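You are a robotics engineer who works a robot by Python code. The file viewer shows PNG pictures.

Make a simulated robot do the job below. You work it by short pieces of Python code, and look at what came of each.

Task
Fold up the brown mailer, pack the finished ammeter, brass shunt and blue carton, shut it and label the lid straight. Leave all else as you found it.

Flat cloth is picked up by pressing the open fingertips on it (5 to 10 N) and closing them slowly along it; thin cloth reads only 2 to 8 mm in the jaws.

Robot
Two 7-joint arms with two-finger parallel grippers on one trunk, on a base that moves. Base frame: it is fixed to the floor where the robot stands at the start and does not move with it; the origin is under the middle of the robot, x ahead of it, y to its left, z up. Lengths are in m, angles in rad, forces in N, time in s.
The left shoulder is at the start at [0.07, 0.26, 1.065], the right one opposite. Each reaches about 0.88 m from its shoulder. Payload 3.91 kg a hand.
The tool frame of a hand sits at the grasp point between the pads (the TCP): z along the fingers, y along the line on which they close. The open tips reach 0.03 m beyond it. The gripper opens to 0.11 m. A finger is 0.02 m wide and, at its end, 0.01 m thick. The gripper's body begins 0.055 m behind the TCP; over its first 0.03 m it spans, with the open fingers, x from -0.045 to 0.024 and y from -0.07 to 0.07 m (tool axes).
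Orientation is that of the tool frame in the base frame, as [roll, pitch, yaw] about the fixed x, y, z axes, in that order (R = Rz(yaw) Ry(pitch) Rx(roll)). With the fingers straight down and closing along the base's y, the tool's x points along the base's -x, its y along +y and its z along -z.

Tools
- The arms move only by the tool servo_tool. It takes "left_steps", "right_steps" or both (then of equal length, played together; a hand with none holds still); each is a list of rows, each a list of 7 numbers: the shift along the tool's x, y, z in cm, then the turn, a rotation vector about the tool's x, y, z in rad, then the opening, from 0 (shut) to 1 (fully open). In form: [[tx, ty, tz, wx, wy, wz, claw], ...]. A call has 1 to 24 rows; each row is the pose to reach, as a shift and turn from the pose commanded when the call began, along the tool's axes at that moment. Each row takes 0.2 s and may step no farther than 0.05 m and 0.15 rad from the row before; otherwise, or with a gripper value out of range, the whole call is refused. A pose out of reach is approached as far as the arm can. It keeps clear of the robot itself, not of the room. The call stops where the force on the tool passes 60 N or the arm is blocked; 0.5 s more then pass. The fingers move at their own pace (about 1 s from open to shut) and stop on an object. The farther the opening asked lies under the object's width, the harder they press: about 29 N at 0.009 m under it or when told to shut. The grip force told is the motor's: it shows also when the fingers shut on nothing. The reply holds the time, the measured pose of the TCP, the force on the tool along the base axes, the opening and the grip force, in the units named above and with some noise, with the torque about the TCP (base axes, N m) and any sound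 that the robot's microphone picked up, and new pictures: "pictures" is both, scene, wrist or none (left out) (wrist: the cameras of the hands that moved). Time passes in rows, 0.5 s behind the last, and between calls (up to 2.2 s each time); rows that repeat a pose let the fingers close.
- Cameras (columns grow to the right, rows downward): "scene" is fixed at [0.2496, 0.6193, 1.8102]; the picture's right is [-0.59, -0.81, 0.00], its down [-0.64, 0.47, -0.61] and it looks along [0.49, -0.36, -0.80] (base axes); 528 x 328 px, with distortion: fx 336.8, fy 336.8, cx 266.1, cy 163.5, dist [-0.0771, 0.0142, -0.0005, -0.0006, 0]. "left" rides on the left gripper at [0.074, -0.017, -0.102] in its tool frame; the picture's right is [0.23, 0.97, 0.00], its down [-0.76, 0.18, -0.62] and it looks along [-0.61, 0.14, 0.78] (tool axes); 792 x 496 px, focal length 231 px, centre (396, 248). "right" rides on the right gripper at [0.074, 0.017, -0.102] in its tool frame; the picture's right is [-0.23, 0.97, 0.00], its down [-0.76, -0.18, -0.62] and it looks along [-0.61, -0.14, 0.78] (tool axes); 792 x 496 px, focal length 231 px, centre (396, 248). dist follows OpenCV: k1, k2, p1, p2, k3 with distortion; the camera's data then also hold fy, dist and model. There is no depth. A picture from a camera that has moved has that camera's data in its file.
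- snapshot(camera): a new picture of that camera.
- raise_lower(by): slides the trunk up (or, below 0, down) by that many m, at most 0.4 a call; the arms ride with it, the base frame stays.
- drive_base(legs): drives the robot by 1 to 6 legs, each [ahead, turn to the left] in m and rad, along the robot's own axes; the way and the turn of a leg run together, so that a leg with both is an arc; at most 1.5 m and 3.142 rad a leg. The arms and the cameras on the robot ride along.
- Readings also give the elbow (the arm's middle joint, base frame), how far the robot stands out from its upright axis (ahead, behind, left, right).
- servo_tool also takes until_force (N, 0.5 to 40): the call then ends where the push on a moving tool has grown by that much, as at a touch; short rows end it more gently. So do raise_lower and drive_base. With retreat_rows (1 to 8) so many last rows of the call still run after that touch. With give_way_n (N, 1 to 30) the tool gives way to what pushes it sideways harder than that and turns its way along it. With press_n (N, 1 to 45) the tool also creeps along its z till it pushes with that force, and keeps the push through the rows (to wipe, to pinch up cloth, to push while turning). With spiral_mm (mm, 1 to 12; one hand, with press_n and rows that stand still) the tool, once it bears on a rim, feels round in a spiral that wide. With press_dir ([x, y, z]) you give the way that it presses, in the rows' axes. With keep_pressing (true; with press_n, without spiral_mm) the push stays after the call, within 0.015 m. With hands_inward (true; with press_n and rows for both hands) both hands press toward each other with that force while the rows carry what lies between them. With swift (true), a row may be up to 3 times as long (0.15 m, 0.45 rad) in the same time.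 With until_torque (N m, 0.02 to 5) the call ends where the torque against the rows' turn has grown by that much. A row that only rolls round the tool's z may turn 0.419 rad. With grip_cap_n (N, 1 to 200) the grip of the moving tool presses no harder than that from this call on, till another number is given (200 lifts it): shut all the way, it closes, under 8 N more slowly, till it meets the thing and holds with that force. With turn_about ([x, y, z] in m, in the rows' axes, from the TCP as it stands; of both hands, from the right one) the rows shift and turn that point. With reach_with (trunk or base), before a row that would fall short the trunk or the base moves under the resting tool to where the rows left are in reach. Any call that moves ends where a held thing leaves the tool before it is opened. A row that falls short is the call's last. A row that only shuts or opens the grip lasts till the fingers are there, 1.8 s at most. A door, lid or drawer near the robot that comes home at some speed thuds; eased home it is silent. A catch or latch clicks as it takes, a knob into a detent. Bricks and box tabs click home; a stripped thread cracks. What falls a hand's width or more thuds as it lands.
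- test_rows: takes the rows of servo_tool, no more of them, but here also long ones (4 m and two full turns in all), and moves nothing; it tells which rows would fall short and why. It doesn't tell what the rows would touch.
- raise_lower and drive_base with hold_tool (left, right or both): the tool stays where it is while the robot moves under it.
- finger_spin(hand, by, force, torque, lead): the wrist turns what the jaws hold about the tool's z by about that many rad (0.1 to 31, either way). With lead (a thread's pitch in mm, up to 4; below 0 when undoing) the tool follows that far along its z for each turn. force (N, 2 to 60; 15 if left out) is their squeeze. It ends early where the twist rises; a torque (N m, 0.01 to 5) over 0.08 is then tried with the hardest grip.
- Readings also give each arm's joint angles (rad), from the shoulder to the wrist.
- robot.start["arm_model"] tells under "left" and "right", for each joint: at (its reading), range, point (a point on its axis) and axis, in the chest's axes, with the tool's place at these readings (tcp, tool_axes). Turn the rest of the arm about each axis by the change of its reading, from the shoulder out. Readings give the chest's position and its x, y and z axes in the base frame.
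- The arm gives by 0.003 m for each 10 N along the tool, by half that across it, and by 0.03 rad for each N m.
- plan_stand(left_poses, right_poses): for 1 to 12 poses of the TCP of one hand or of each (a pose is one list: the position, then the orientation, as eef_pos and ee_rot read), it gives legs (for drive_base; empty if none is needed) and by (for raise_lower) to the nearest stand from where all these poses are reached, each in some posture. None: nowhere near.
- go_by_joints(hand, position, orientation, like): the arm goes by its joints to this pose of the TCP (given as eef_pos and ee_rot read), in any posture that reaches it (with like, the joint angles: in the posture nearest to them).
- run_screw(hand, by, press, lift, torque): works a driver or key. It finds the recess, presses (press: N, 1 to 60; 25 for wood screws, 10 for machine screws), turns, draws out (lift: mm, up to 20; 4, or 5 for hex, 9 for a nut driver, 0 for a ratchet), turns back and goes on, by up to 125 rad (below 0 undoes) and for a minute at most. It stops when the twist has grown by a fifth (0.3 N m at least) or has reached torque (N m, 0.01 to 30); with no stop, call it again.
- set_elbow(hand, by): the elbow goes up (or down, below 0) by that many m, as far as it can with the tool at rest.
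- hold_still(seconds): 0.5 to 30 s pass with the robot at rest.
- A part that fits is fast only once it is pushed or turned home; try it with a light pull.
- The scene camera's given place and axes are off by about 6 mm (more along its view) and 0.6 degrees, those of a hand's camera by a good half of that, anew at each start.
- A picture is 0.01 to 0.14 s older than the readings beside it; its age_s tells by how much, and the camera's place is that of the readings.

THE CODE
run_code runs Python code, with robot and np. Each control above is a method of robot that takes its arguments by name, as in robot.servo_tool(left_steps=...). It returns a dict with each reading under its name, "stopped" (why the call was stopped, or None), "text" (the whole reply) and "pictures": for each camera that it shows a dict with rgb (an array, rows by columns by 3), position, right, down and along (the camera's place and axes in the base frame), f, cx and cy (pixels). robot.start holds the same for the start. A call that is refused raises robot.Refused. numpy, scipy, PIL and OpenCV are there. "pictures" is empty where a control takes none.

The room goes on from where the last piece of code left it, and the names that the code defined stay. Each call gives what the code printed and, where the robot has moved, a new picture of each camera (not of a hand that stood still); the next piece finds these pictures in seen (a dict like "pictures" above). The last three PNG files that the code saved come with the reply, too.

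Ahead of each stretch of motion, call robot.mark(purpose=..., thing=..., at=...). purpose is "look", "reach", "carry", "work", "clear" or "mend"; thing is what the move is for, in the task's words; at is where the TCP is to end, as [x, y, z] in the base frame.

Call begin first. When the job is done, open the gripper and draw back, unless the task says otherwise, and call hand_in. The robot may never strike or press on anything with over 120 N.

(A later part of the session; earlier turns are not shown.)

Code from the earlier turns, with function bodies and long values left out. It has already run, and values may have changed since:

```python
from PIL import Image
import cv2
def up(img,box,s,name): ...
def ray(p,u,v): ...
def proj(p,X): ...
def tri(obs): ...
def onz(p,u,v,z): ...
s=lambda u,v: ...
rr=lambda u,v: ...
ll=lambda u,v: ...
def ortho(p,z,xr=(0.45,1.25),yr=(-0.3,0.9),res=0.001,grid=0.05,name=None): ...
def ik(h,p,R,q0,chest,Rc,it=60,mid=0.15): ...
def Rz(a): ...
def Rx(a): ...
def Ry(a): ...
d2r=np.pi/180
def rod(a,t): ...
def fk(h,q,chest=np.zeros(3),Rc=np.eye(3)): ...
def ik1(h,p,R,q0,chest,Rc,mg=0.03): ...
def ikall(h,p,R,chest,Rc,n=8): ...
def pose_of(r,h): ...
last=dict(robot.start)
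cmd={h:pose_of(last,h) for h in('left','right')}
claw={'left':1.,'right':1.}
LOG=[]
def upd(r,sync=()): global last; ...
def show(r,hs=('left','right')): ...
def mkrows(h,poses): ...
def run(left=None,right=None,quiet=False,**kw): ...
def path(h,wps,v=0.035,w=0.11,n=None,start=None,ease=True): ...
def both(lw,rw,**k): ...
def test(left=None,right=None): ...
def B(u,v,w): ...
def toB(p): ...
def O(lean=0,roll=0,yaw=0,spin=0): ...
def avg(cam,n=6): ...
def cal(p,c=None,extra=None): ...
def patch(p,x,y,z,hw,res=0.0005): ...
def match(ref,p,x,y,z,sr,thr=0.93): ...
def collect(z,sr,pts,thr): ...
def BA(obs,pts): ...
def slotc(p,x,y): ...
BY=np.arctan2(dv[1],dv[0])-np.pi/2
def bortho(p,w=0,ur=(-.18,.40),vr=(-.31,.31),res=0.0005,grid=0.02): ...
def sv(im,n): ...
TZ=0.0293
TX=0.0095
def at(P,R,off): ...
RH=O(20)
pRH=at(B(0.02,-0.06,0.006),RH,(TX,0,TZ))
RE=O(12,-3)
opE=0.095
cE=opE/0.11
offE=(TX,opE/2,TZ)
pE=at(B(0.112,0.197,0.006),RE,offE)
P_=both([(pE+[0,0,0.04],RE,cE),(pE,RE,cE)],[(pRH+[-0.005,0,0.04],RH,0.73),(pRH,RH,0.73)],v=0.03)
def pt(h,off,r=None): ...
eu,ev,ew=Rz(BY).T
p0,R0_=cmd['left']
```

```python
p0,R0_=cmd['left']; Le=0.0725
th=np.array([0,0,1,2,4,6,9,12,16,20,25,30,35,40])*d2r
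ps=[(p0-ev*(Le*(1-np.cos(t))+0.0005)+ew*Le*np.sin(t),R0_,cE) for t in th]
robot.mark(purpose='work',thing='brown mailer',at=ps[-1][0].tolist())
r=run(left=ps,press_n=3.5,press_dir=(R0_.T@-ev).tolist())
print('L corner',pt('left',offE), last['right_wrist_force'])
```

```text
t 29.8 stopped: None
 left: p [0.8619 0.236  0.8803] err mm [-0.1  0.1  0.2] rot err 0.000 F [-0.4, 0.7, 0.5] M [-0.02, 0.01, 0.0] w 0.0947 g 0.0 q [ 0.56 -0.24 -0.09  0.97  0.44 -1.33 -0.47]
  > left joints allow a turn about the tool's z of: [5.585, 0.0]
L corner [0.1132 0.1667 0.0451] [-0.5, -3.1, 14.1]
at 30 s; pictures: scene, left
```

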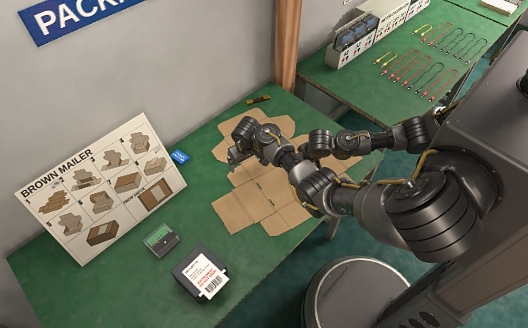

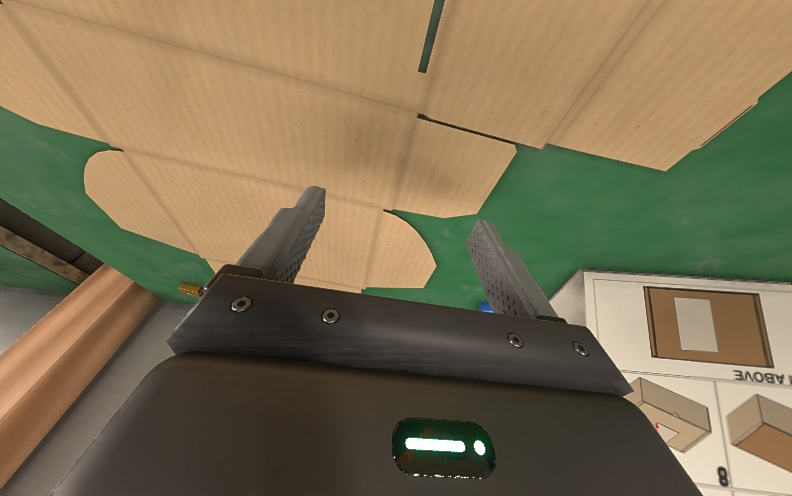

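```python
La=avg('left',4); Ra=avg('right',4)
sv(bortho(cal(La),ur=(0.0,.26),vr=(0.02,0.31),res=0.00025),'a.png')
up(Ra['rgb'],(560,120,792,320),5,'b.png')
print(LOG[-1]['text'])
up(seen['left']['rgb'],(380,90,600,280),5,'c.png')
```

```text
clock: 29.8
left_eef_pos: [0.8619, 0.236, 0.8803]
left_ee_rot: [-3.091, 0.21, 3.087]
left_wrist_force: [-0.4, 0.7, 0.5]
left_moment: [-0.02, 0.01, 0.0]
left_width: 0.0947
left_gripper_force: 0.0
left_joint angles: [0.565, -0.244, -0.086, 0.972, 0.436, -1.333, -0.471]
left_elbow: [0.5188, 0.2306, 1.1032]
right_eef_pos: [0.7531, 0.0618, 0.834]
right_ee_rot: [-3.141, 0.351, 3.086]
right_wrist_force: [-0.5, -3.1, 14.1]
right_still pressing with: 15
right_moment: [-0.09, 0.0, 0.03]
right_width: 0.0798
right_gripper_force: 0.1
right_joint angles: [0.344, 0.028, -0.897, 1.349, 0.155, -1.386, 0.953]
right_elbow: [0.5109, -0.1827, 1.0451]
left joints allow a turn about the tool's z of: [5.585, 0.0]
trunk travel left (down, up): [-0.905, 0.035]
robot x, y, heading: [0.2599, 0.0217, 0.167]
stands out: [0.665, 0.284, 0.329, 0.332]
chest position: [0.2575, 0.0204, 1.3953]
chest axes: [[0.9864, 0.1642, 0.0012], [-0.1642, 0.9864, 0.0003], [-0.0011, -0.0005, 1.0]]
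at 30 s; pictures: a.png, b.png, c.png
```

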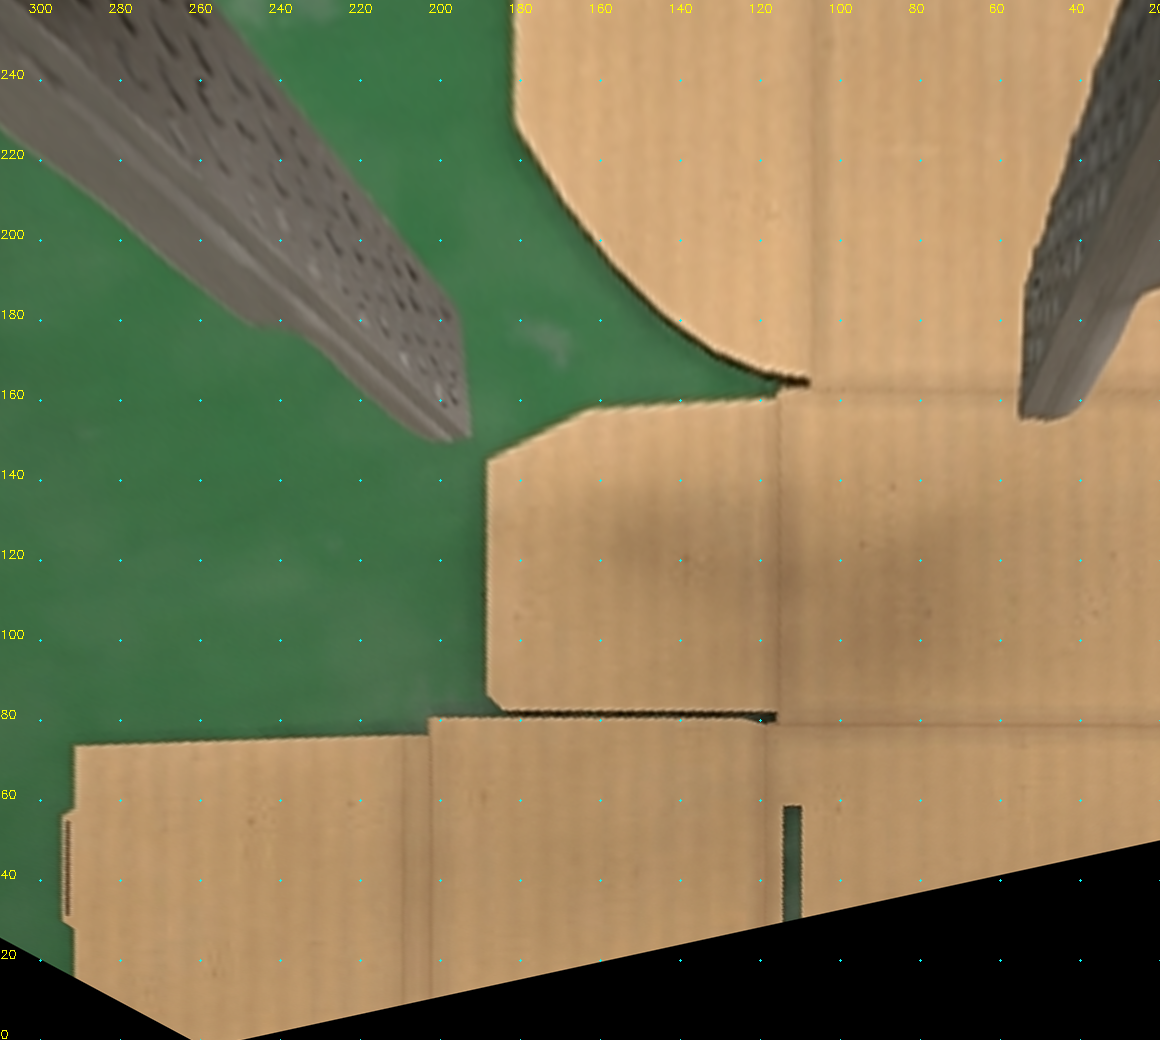

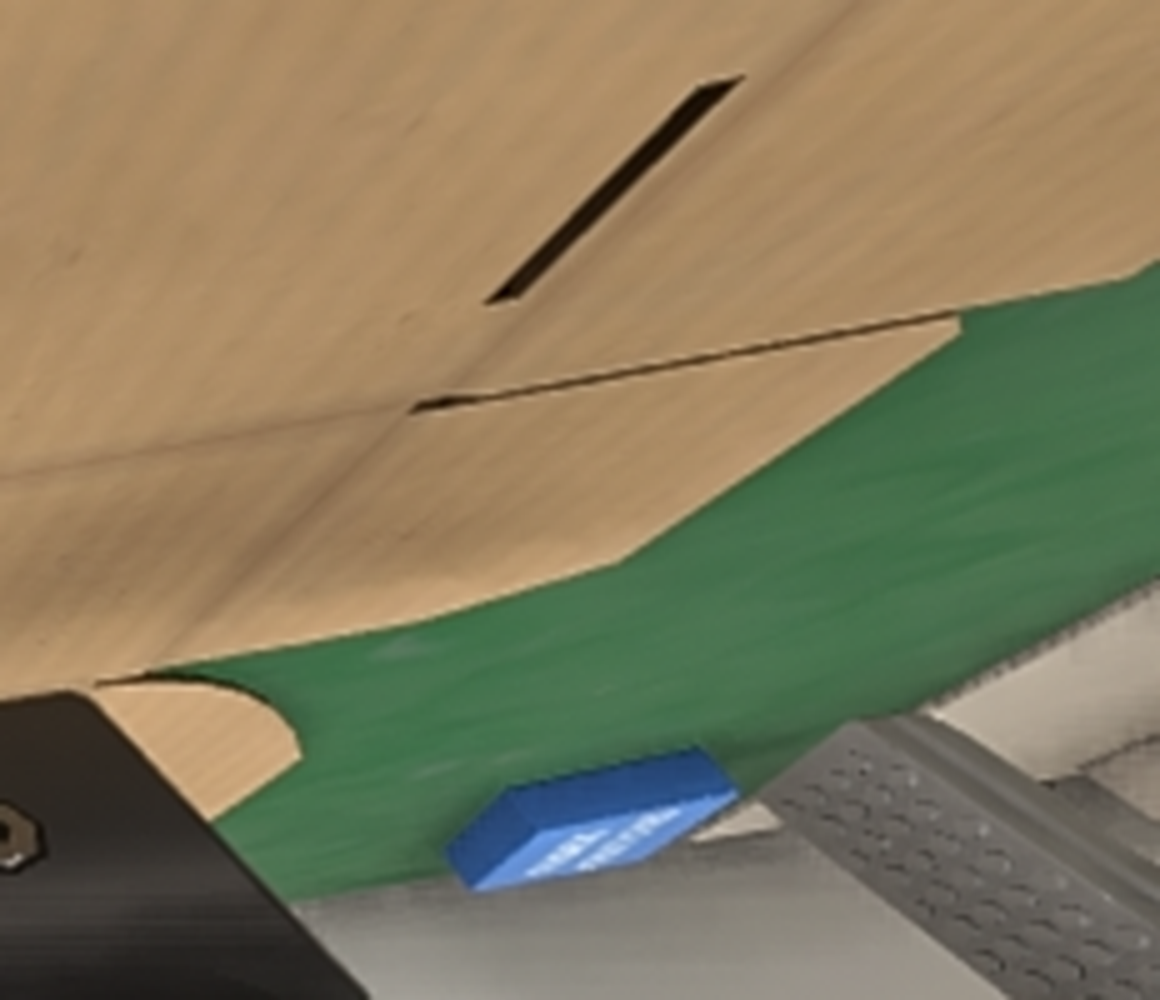

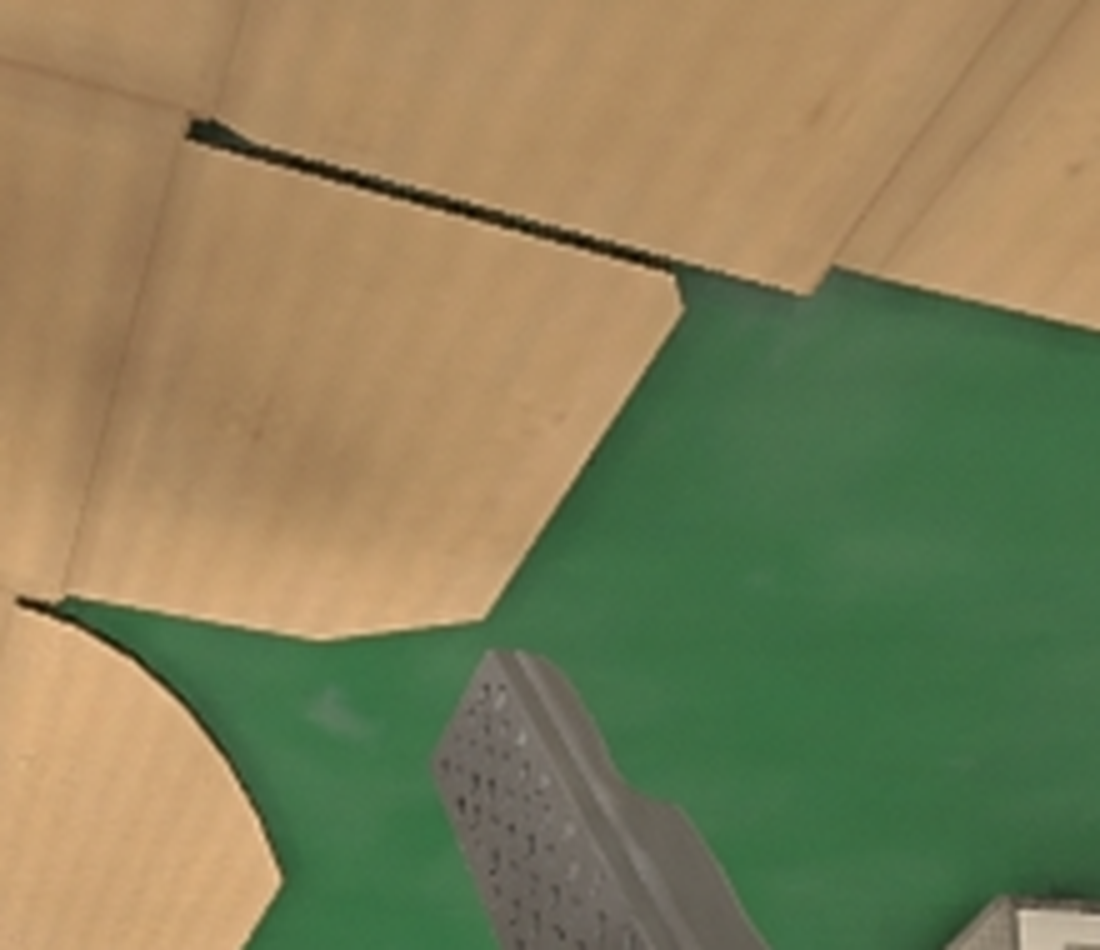

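```python
RE=O(2,-1.9); opE=0.104; cE=opE/0.11; offE=(TX,opE/2,TZ)
wp=[(at(B(0.106,0.192,0.022),RE,offE),RE,cE),(at(B(0.104,0.195,0.003),RE,offE),RE,cE)]
ps=path('left',wp,v=0.02)
ps2=[(at(B(0.104,v,w),RE,offE),RE,cE) for v,w in[(0.195,-0.001),(0.194,-0.003),(0.192,-0.003)]]
test(left=ps+ps2)
print(ik1('left',ps2[-1][0],RE,np.array(last['left_joint angles']),np.array(last['chest position']),np.array(last['chest axes']).T)[:3])
```

```text
every row is in reach
(array([ 0.7868, -0.1061, -0.203 ,  0.4418, -0.2783, -1.1853,  0.2525]), np.float64(0.00013218074146347075), np.float64(0.29535871876192954))
at 30 s; pictures: scene
```

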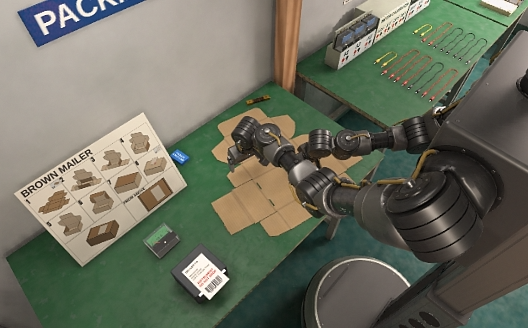

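```python
robot.mark(purpose='mend',thing='brown mailer',at=ps2[-1][0].tolist())
ps3=[(at(B(0.104,v,-0.003),RE,offE),RE,cE) for v in(0.190,0.188,0.1865,0.186)]
r=run(left=ps+ps2+ps3)
print('L corner',pt('left',offE),'inner',pt('left',(TX,-opE/2,TZ)), last['right_wrist_force'])
La=avg('left',4)
up(La['rgb'],(440,150,560,280),8,'a.png')
```

```text
t 31.8 stopped: None
 left: p [0.8591 0.2532 0.8327] err mm [0.1 2.7 2.1] rot err 0.010 F [-1.0, 3.2, 4.0] M [0.31, 0.05, 0.06] w 0.1045 g 1.7 q [ 0.78 -0.22 -0.01  0.43  0.31 -1.18 -0.35]
  > left joints allow a turn about the tool's z of: [3.491, -3.491]
L corner [ 0.1035  0.1889 -0.0005] inner [0.1041 0.0849 0.0022] [-0.5, -3.6, 13.5]
at 32 s; pictures: scene, left, a.png
```

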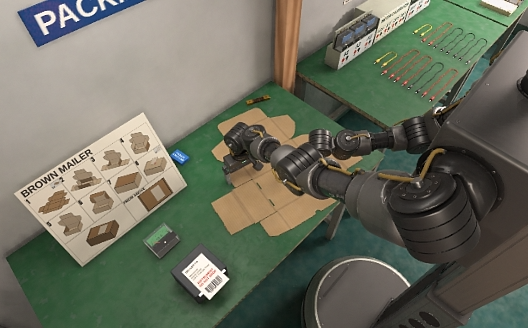

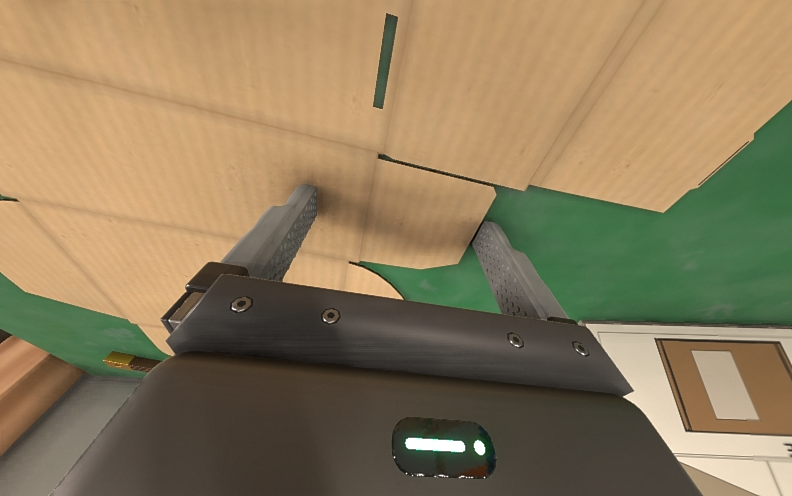

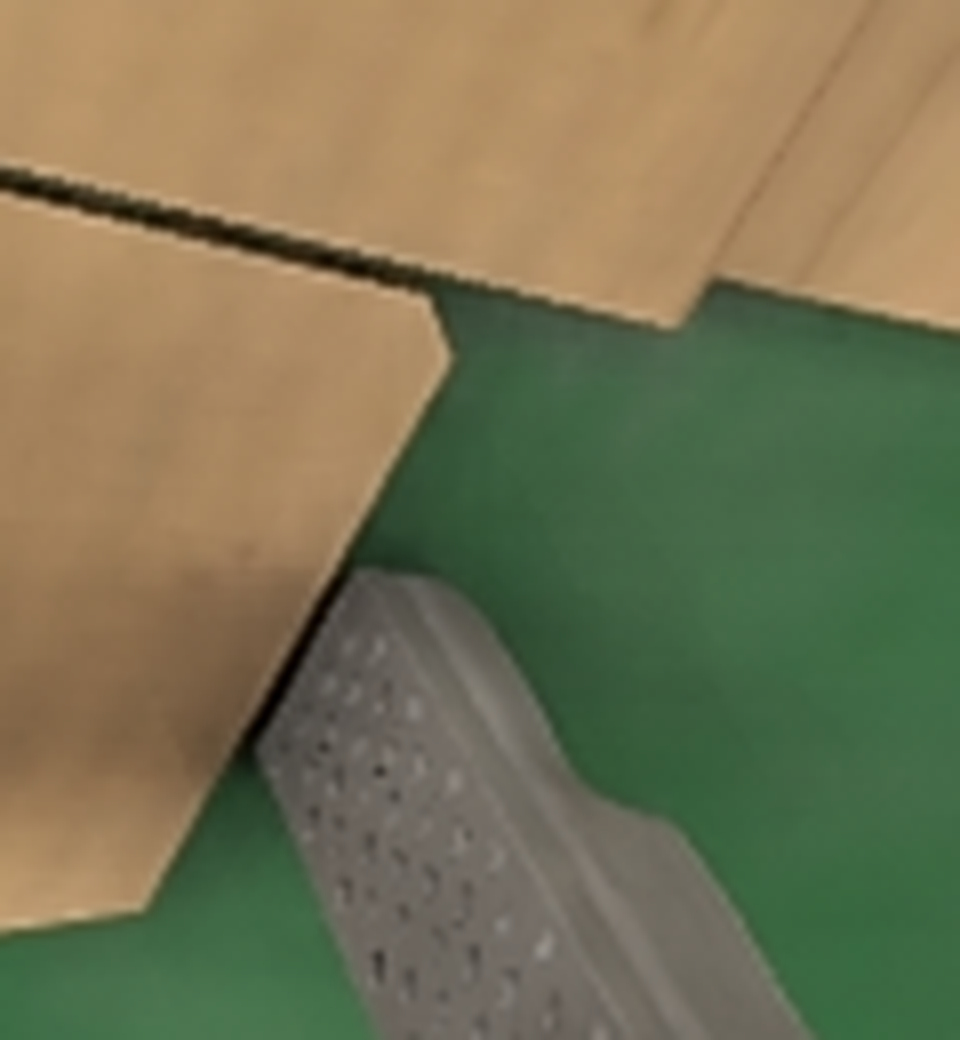

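```python
robot.mark(purpose='work',thing='brown mailer',at=cmd['right'][0].tolist())
r=run(right=[(cmd['right'][0],cmd['right'][1],claw['right'])]*3,press_n=25,press_dir=(RH.T@[0,0,-1]).tolist(),keep_pressing=True)
RE=O(2,-2.6)
ps=[(at(B(0.104,v,-0.004),RE,offE),RE,cE) for v in(0.184,0.182,0.1815)]
robot.mark(purpose='work',thing='brown mailer',at=ps[-1][0].tolist())
r=run(left=ps,pictures='wrist')
print('L corner',pt('left',offE),'inner',pt('left',(TX,-opE/2,TZ)), last['right_wrist_force'])
up(r['pictures']['left']['rgb'],(440,150,560,280),8,'a.png')
```

```text
t 32.6 stopped: None
 right: p [0.753  0.0618 0.8339] err mm [-1.3 -0.9  7.1] rot err 0.000 F [-0.6, -6.3, 25.3] M [-0.2, 0.0, 0.05] w 0.0798 g 0.1 q [ 0.35  0.03 -0.9   1.34  0.16 -1.38  0.95]
  > right joints allow a turn about the tool's z of: [1.222, -6.283]
t 33.3 stopped: None
 left: p [0.8589 0.2509 0.8326] err mm [0.1 4.5 2.4] rot err 0.012 F [-0.4, 8.2, 3.3] M [0.45, -0.01, -0.07] w 0.1051 g 4.1 q [ 0.78 -0.22 -0.    0.44  0.31 -1.18 -0.35]
  > left joints allow a turn about the tool's z of: [3.491, -3.491]
L corner [ 0.1037  0.1863 -0.0011] inner [0.1042 0.0824 0.0025] [-0.9, -7.0, 26.1]
at 33 s; pictures: scene, a.png
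```

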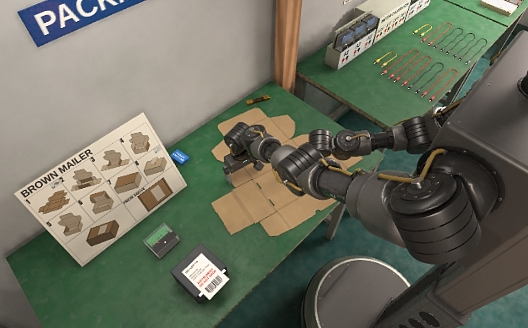

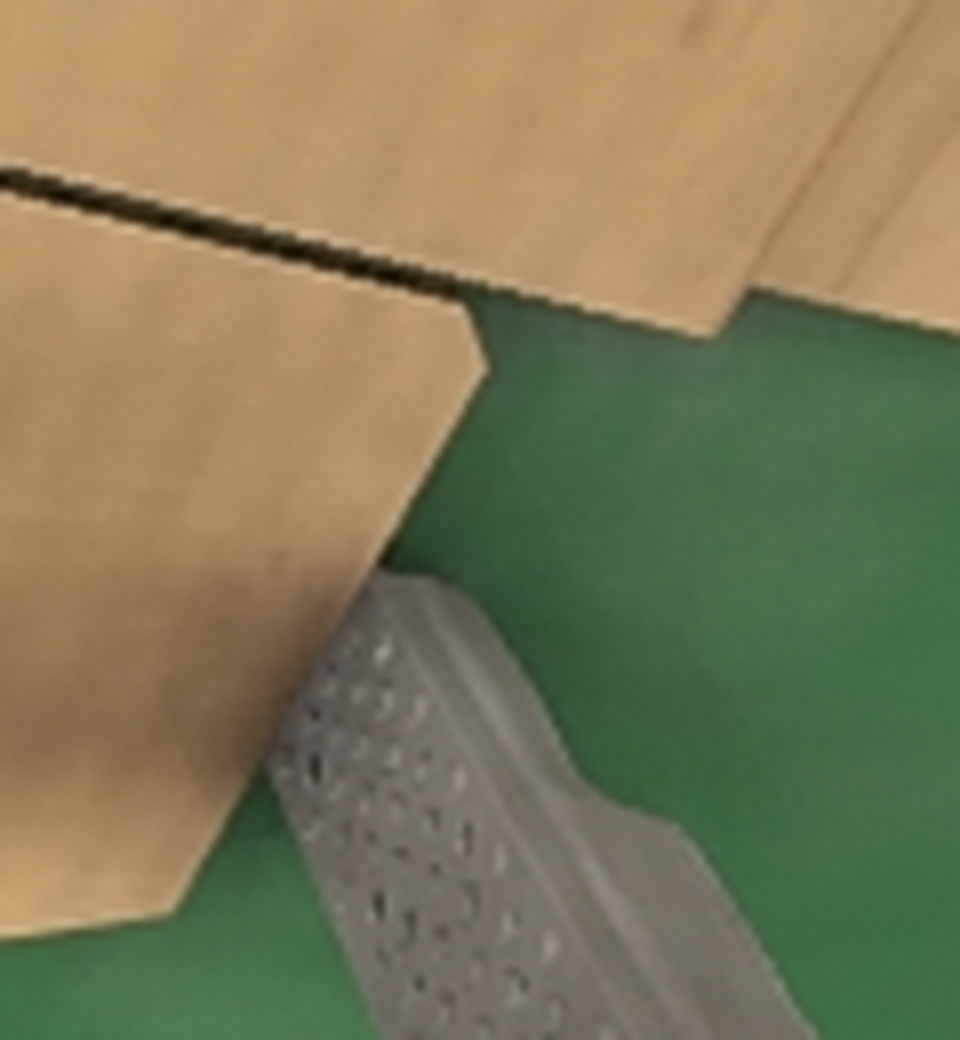

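```python
th=np.array([0,7,15,24,33,42,51,60,68,74])*d2r
rc=np.interp(th,[0,0.5,1.3],[0.0667,0.0675,0.068])
ps=[(at(B(0.104,0.115+r_*np.cos(t),0.000+r_*np.sin(t)),RE,offE),RE,cE) for t,r_ in zip(th,rc)]
robot.mark(purpose='work',thing='brown mailer',at=ps[-1][0].tolist())
r=run(left=ps,pictures='wrist')
print('L corner',pt('left',offE), last['right_wrist_force'])
sv(r['pictures']['left']['rgb'],'a.png'); Ra=avg('right',2); sv(Ra['rgb'],'b.png')
```

```text
t 35.7 stopped: None
 left: p [0.8559 0.1998 0.9025] err mm [0.1 1.1 2.9] rot err 0.010 F [-0.7, 2.0, 4.6] M [0.34, 0.02, -0.05] w 0.1041 g 0.9 q [ 0.67 -0.26 -0.22  0.84  0.47 -1.51 -0.35]
  > left joints allow a turn about the tool's z of: [5.585, 0.0]
L corner [0.1038 0.1351 0.0688] [-0.3, -6.8, 24.7]
at 36 s; pictures: scene, left, a.png, b.png
```

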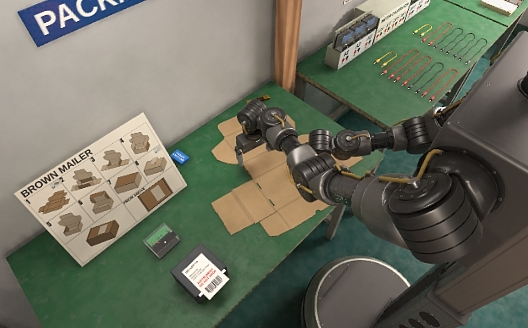

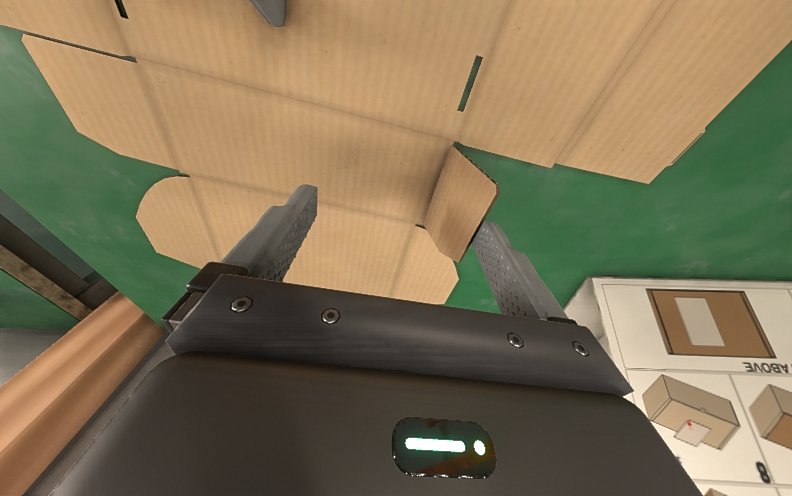

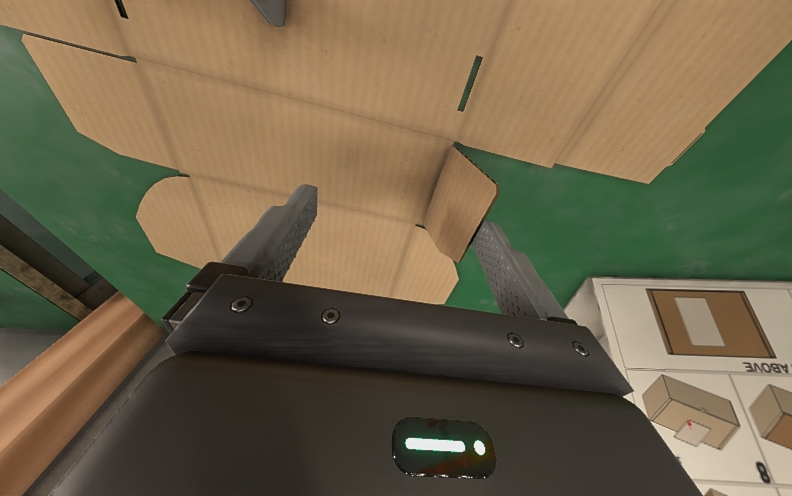

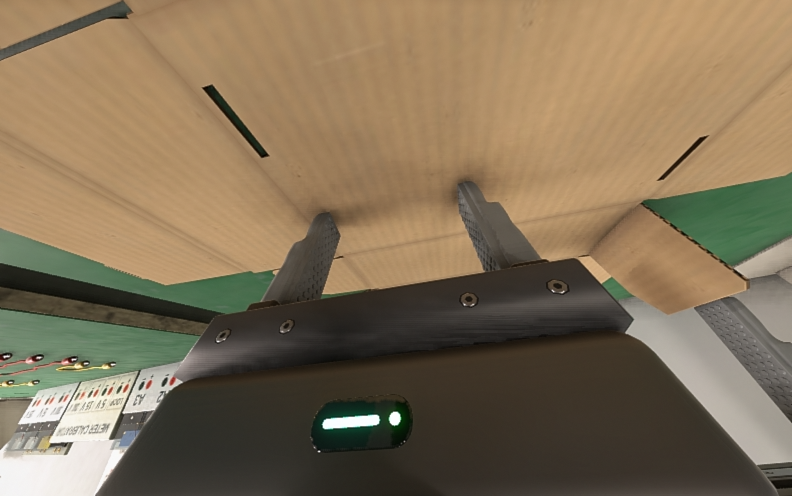

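```python
RE=O(12,0)
wp=[(at(B(0.105,0.136,0.077),O(4,-2),offE),O(4,-2),cE),(at(B(0.112,0.182,0.072),RE,offE),RE,cE)]
robot.mark(purpose='reach',thing='brown mailer',at=wp[-1][0].tolist())
r=run(left=path('left',wp,v=0.02))
La=avg('left',3); Ra=avg('right',3)
def draw(p,segs,box=None,s=3,name='a.png',col=(0,255,255)):
    box=box or (0,0,p['rgb'].shape[1],p['rgb'].shape[0]); x0,y0,x1,y1=box
    im=np.array(Image.fromarray(p['rgb'][y0:y1,x0:x1]).resize((int((x1-x0)*s),int((y1-y0)*s)),Image.LANCZOS))
    c=cal(p)
    for sg in segs:
        lab=None
        if isinstance(sg,tuple): sg,lab=sg
        sg=np.array(sg)
        if ((sg-c['position'])@c['along']).min()<0.01: continue
        uv=((proj(c,sg)-[x0,y0])*s).astype(np.int32)
        cv2.polylines(im,[uv],False,col,1,cv2.LINE_AA)
        if lab is not None: cv2.putText(im,str(lab),tuple(int(a) for a in uv[-1]),0,0.45,(255,255,0),1)
    sv(im,name)
segs=[([B(u,0.115+0.0725*np.cos(t*d2r),0.001+0.0725*np.sin(t*d2r)) for u in(0.142,0.084)],t) for t in range(0,91,10)]
draw(La,segs,(380,100,600,300),5,'a.png'); draw(Ra,segs,(560,140,792,340),5,'b.png')
```

```text
t 37.7 stopped: None
 left: p [0.8623 0.2477 0.9036] err mm [ 0.8  2.4 -1.3] rot err 0.005 F [0.9, -0.3, -0.6] M [-0.03, -0.01, -0.03] w 0.104 g 0.1 q [ 0.57 -0.2  -0.19  1.04  0.45 -1.42 -0.42]
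  > left joints allow a turn about the tool's z of: [5.585, -0.349]
at 38 s; pictures: scene, left, a.png, b.png
```

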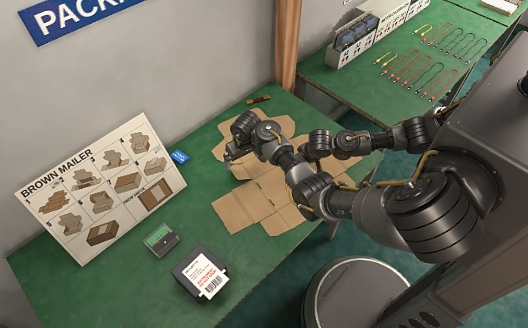

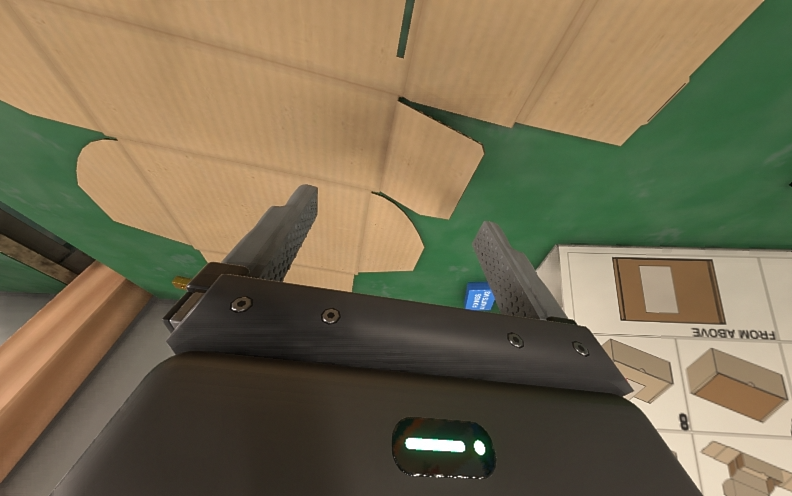

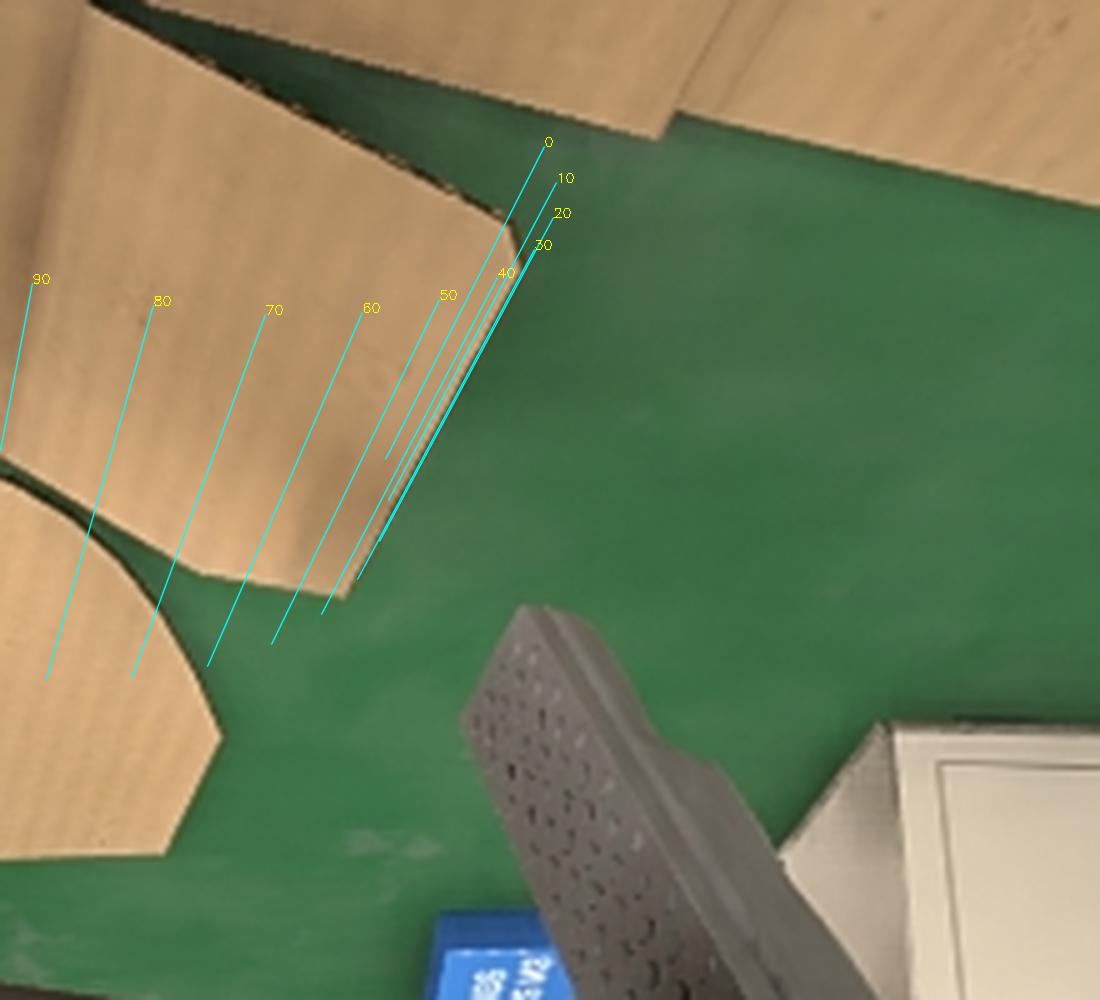

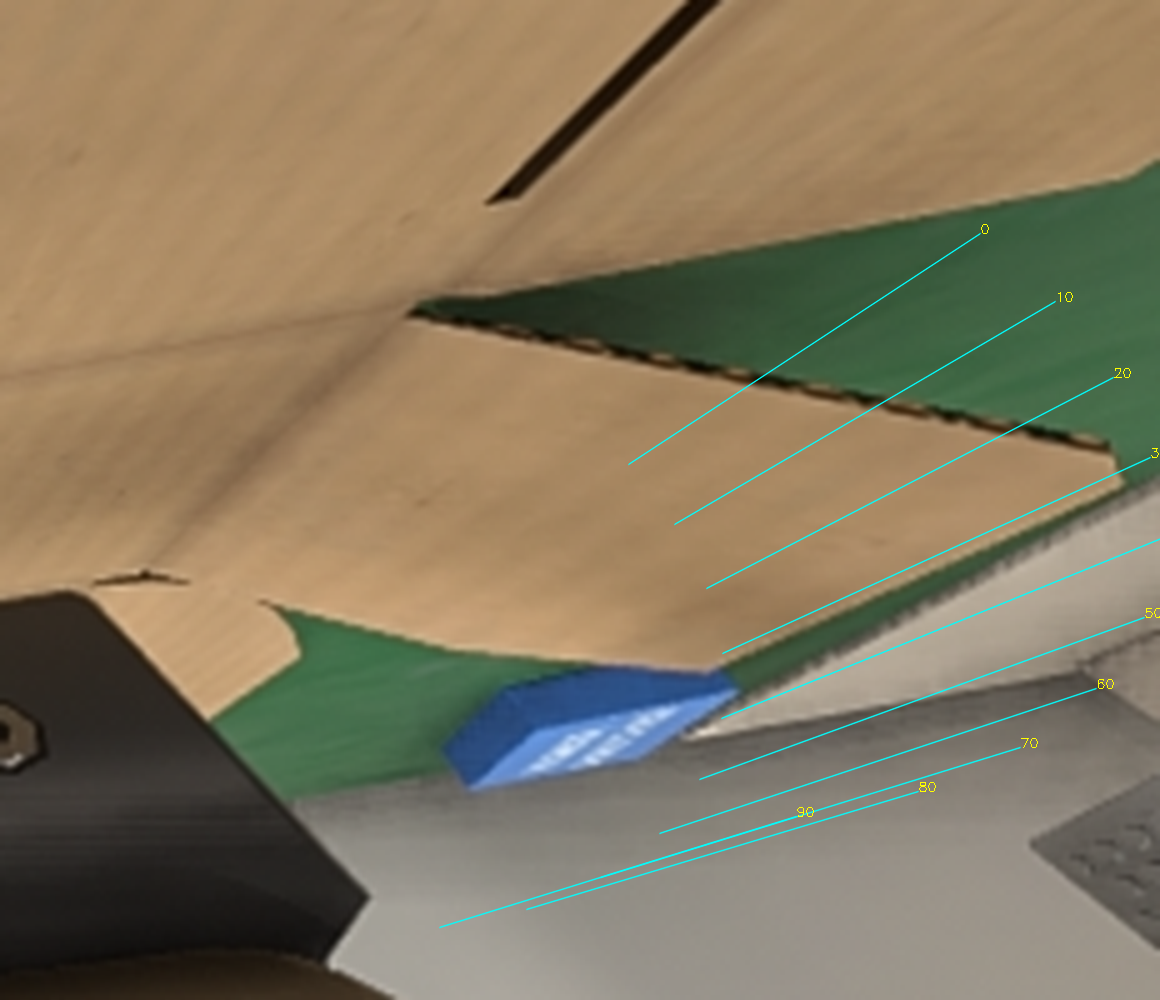

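```python
RE=O(6,0)
def pz(u,v,w,op,R,side=1): return (at(B(u,v,w),R,(TX,side*op/2,TZ)),R,op/0.11)
wp=[pz(0.116,0.187,0.045,0.10,O(9)),pz(0.116,0.184,0.024,0.095,RE)]
ps=path('left',wp,v=0.025,ease=False)
for t,op in[(33,0.088),(41,0.08),(50,0.07),(60,0.057),(70,0.044),(80,0.03),(88,0.018)]:
    ps.append(pz(0.116,0.1155+0.0725*np.cos(t*d2r),min(0.001+0.0725*np.sin(t*d2r)-0.017,0.038),op,RE))
robot.mark(purpose='work',thing='brown mailer',at=ps[-1][0].tolist())
r=run(left=ps)
pp=at(B(0.116,0.1145,0.038),RE,(TX,0,TZ))
r=run(left=[(pp,RE,0.0)]*3,grip_cap_n=10)
```

```text
t 40.1 stopped: None
 left: p [0.8677 0.2239 0.8694] err mm [ 0.4 -0.  -1. ] rot err 0.003 F [-0.2, 0.0, 0.8] M [-0.02, -0.01, 0.01] w 0.0181 g 0.7 q [ 0.68 -0.25 -0.15  0.73  0.4  -1.31 -0.35]
  > left joints allow a turn about the tool's z of: [4.189, -0.175]
t 41.6 stopped: None
 left: p [0.8695 0.2295 0.8707] err mm [1.8 0.1 0.3] rot err 0.005 F [1.2, 1.3, 2.0] M [0.01, -0.01, 0.0] w 0.0023 g 16.9 q [ 0.68 -0.24 -0.14  0.73  0.4  -1.32 -0.36]
  > left joints allow a turn about the tool's z of: [4.189, -0.349]
at 42 s; pictures: scene, left
```

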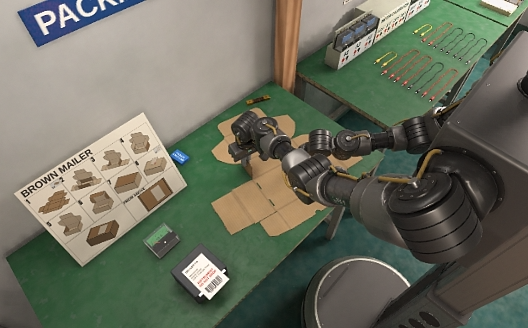

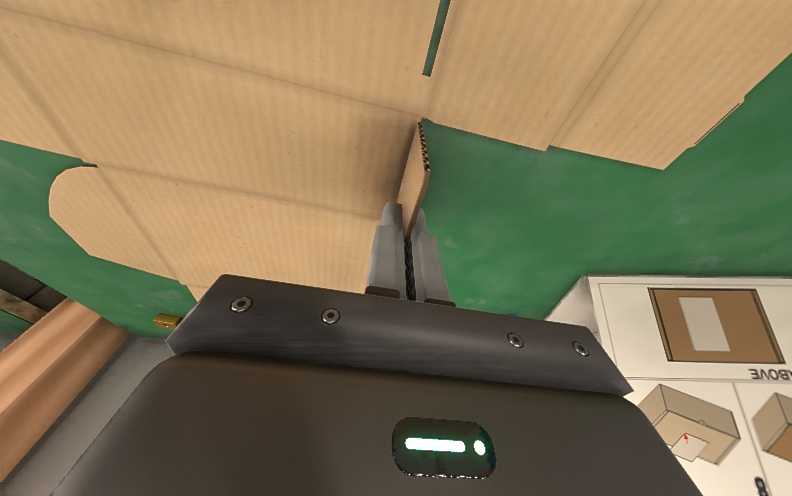

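```python
offP=(0,0,0.011); pin=toB(cmd['left'][0]+cmd['left'][1]@np.array(offP)); print(pin)
a0,b0=pin[0]-0.0765,pin[2]-0.001
def pinpose(t,lean,v=pin[1]):
    t*=d2r; R=O(lean); return (at(B(0.0765+a0*np.cos(t)-b0*np.sin(t),v,0.001+a0*np.sin(t)+b0*np.cos(t)),R,offP),R,0.0)
ps=[pinpose(t,6+16*t/90) for t in[2,6,12,19,26,33,40,47,54,61,68,74,79,82]]
robot.mark(purpose='work',thing='brown mailer',at=ps[-1][0].tolist())
r=run(left=ps); print(last['right_wrist_force'])
Ra=avg('right',2); sv(Ra['rgb'],'a.png')
```

```text
[0.1235 0.1145 0.0572]
t 44.9 stopped: None
 left: p [0.7721 0.2369 0.8699] err mm [3.1 1.4 1.9] rot err 0.013 F [1.7, 1.8, 6.1] M [0.09, -0.15, 0.08] w 0.0029 g 10.2 q [ 0.21 -0.14 -0.26  1.48  0.45 -1.33 -0.4 ]
  > left joints allow a turn about the tool's z of: [5.76, 0.0]
[-2.3, -2.6, 23.5]
at 45 s; pictures: scene, left, a.png
```

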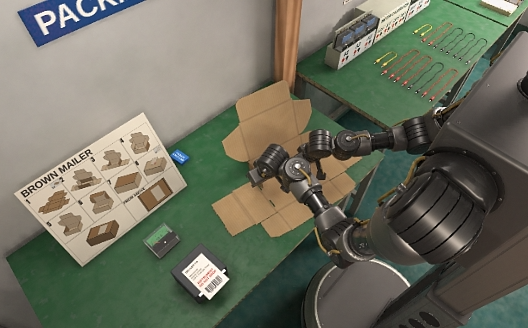

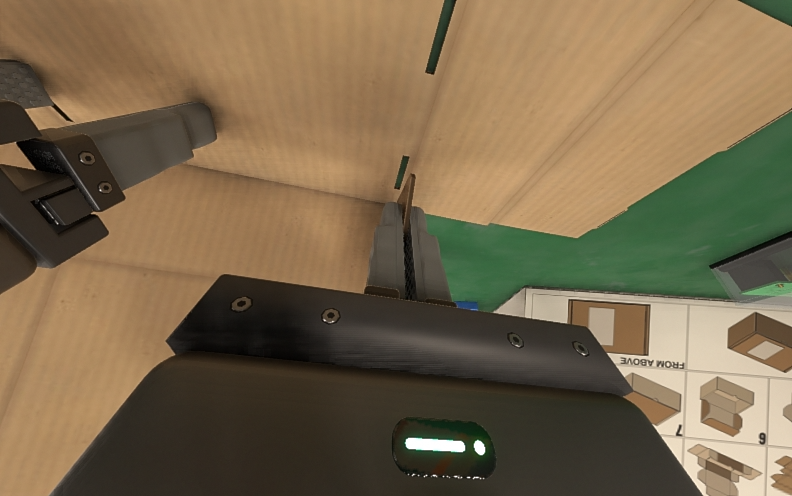

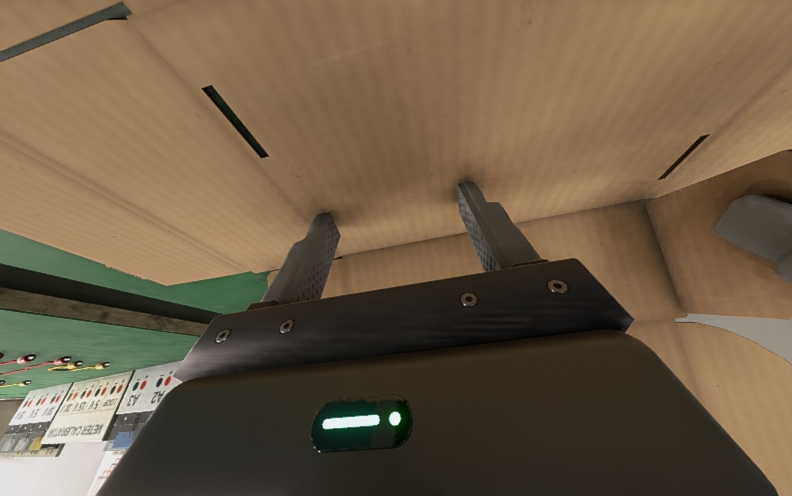

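```python
A0=dict(back=0,front=0,lid=0,tuck=0,bl=0,br=0,fl=0,fr=0,dl=0,dr=0,ol=0,sl=0,il=0,orr=0,sr=0,ir=0)
def hinge(T,p,a,ang):
    R=rod(np.array(a,float),ang*d2r); M=np.eye(4); M[:3,:3]=R; p=np.array(p,float); M[:3,3]=p-R@p; return T@M
def model(**k):
    A={**A0,**k}; I=np.eye(4); out={}; h=1
    def add(n,T,pts):
        X=np.array([[u,v,h,1.] for u,v in pts+pts[:1]])@T.T; out[n]=np.array([B(*(x[:3]/1000)) for x in X])
    add('base',I,[(-76.5,-118),(76.5,-118),(76.5,118),(-76.5,118)])
    Tb=hinge(I,(76.5,0,h),(0,-1,0),A['back']); add('back',Tb,[(76.5,-115),(159,-115),(159,115),(76.5,115)])
    Tf=hinge(I,(-76.5,0,h),(0,1,0),A['front']); add('front',Tf,[(-76.5,-115),(-159,-115),(-159,115),(-76.5,115)])
    Tl=hinge(Tb,(159,0,h),(0,-1,0),A['lid']); add('lid',Tl,[(159,-106.5),(309,-106.5),(309,106.5),(159,106.5)])
    Tt=hinge(Tl,(309,0,h),(0,-1,0),A['tuck']); add('tuck',Tt,[(309,-103),(370,-103),(382,-98),(387,-86),(387,86),(382,98),(370,103),(309,103)])
    for s_,n in((1,'l'),(-1,'r')):
        ear=[(80,115),(156.5,115),(154,163),(142,188),(84,188),(80,184)]
        add('b'+n,hinge(Tb,(0,115*s_,h),(s_,0,0),A['b'+n]),[(u,v*s_) for u,v in ear])
        add('f'+n,hinge(Tf,(0,115*s_,h),(s_,0,0),A['f'+n]),[(-u,v*s_) for u,v in ear])
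        add('d'+n,hinge(Tl,(0,106.5*s_,h),(s_,0,0),A['d'+n]),[(u,v*s_) for u,v in[(161,106.5),(164,122),(176,142),(200,164),(226,181),(277,181),(302,106.5)]])
        To=hinge(I,(0,118*s_,h),(s_,0,0),A['ol' if s_>0 else 'orr']); add('o'+n,To,[(u,v*s_) for u,v in[(-78,118),(78,118),(78,201.5),(-78,201.5)]])
        Ts=hinge(To,(0,201.5*s_,h),(s_,0,0),A['s'+n]); Ti=hinge(Ts,(0,207.5*s_,h),(s_,0,0),A['i'+n])
        add('i'+n,Ti,[(u,v*s_) for u,v in[(-74,207.5),(74,207.5),(71.5,289.5),(55,289.5),(55,292),(27,292),(27,289.5),(-27,289.5),(-27,292),(-55,292),(-55,289.5),(-71.5,289.5)]])
        for su in(1,-1): add('slot'+n+str(su),I,[(u*su,v*s_) for u,v in[(25,110),(56,110),(56,114),(25,114)]])
    return out
def ov(p,name,box=None,s=2,only=None,**k):
    m=model(**k); sg=[]
    for n,P_ in m.items():
        if only and n not in only: continue
        for a,b in zip(P_,P_[1:]):
            L=np.linspace(a,b,7)
            sg+= [L[i:i+2] for i in range(6)]
    draw(p,sg,box,s,name)
Sa=avg('scene',3)
ov(Ra,'a.png',(392,100,792,400),3,back=80,bl=90); ov(Sa,'b.png',(190,60,390,250),6,back=80,bl=90,lid=-8)
```

```text
at 45 s; pictures: a.png, b.png
```

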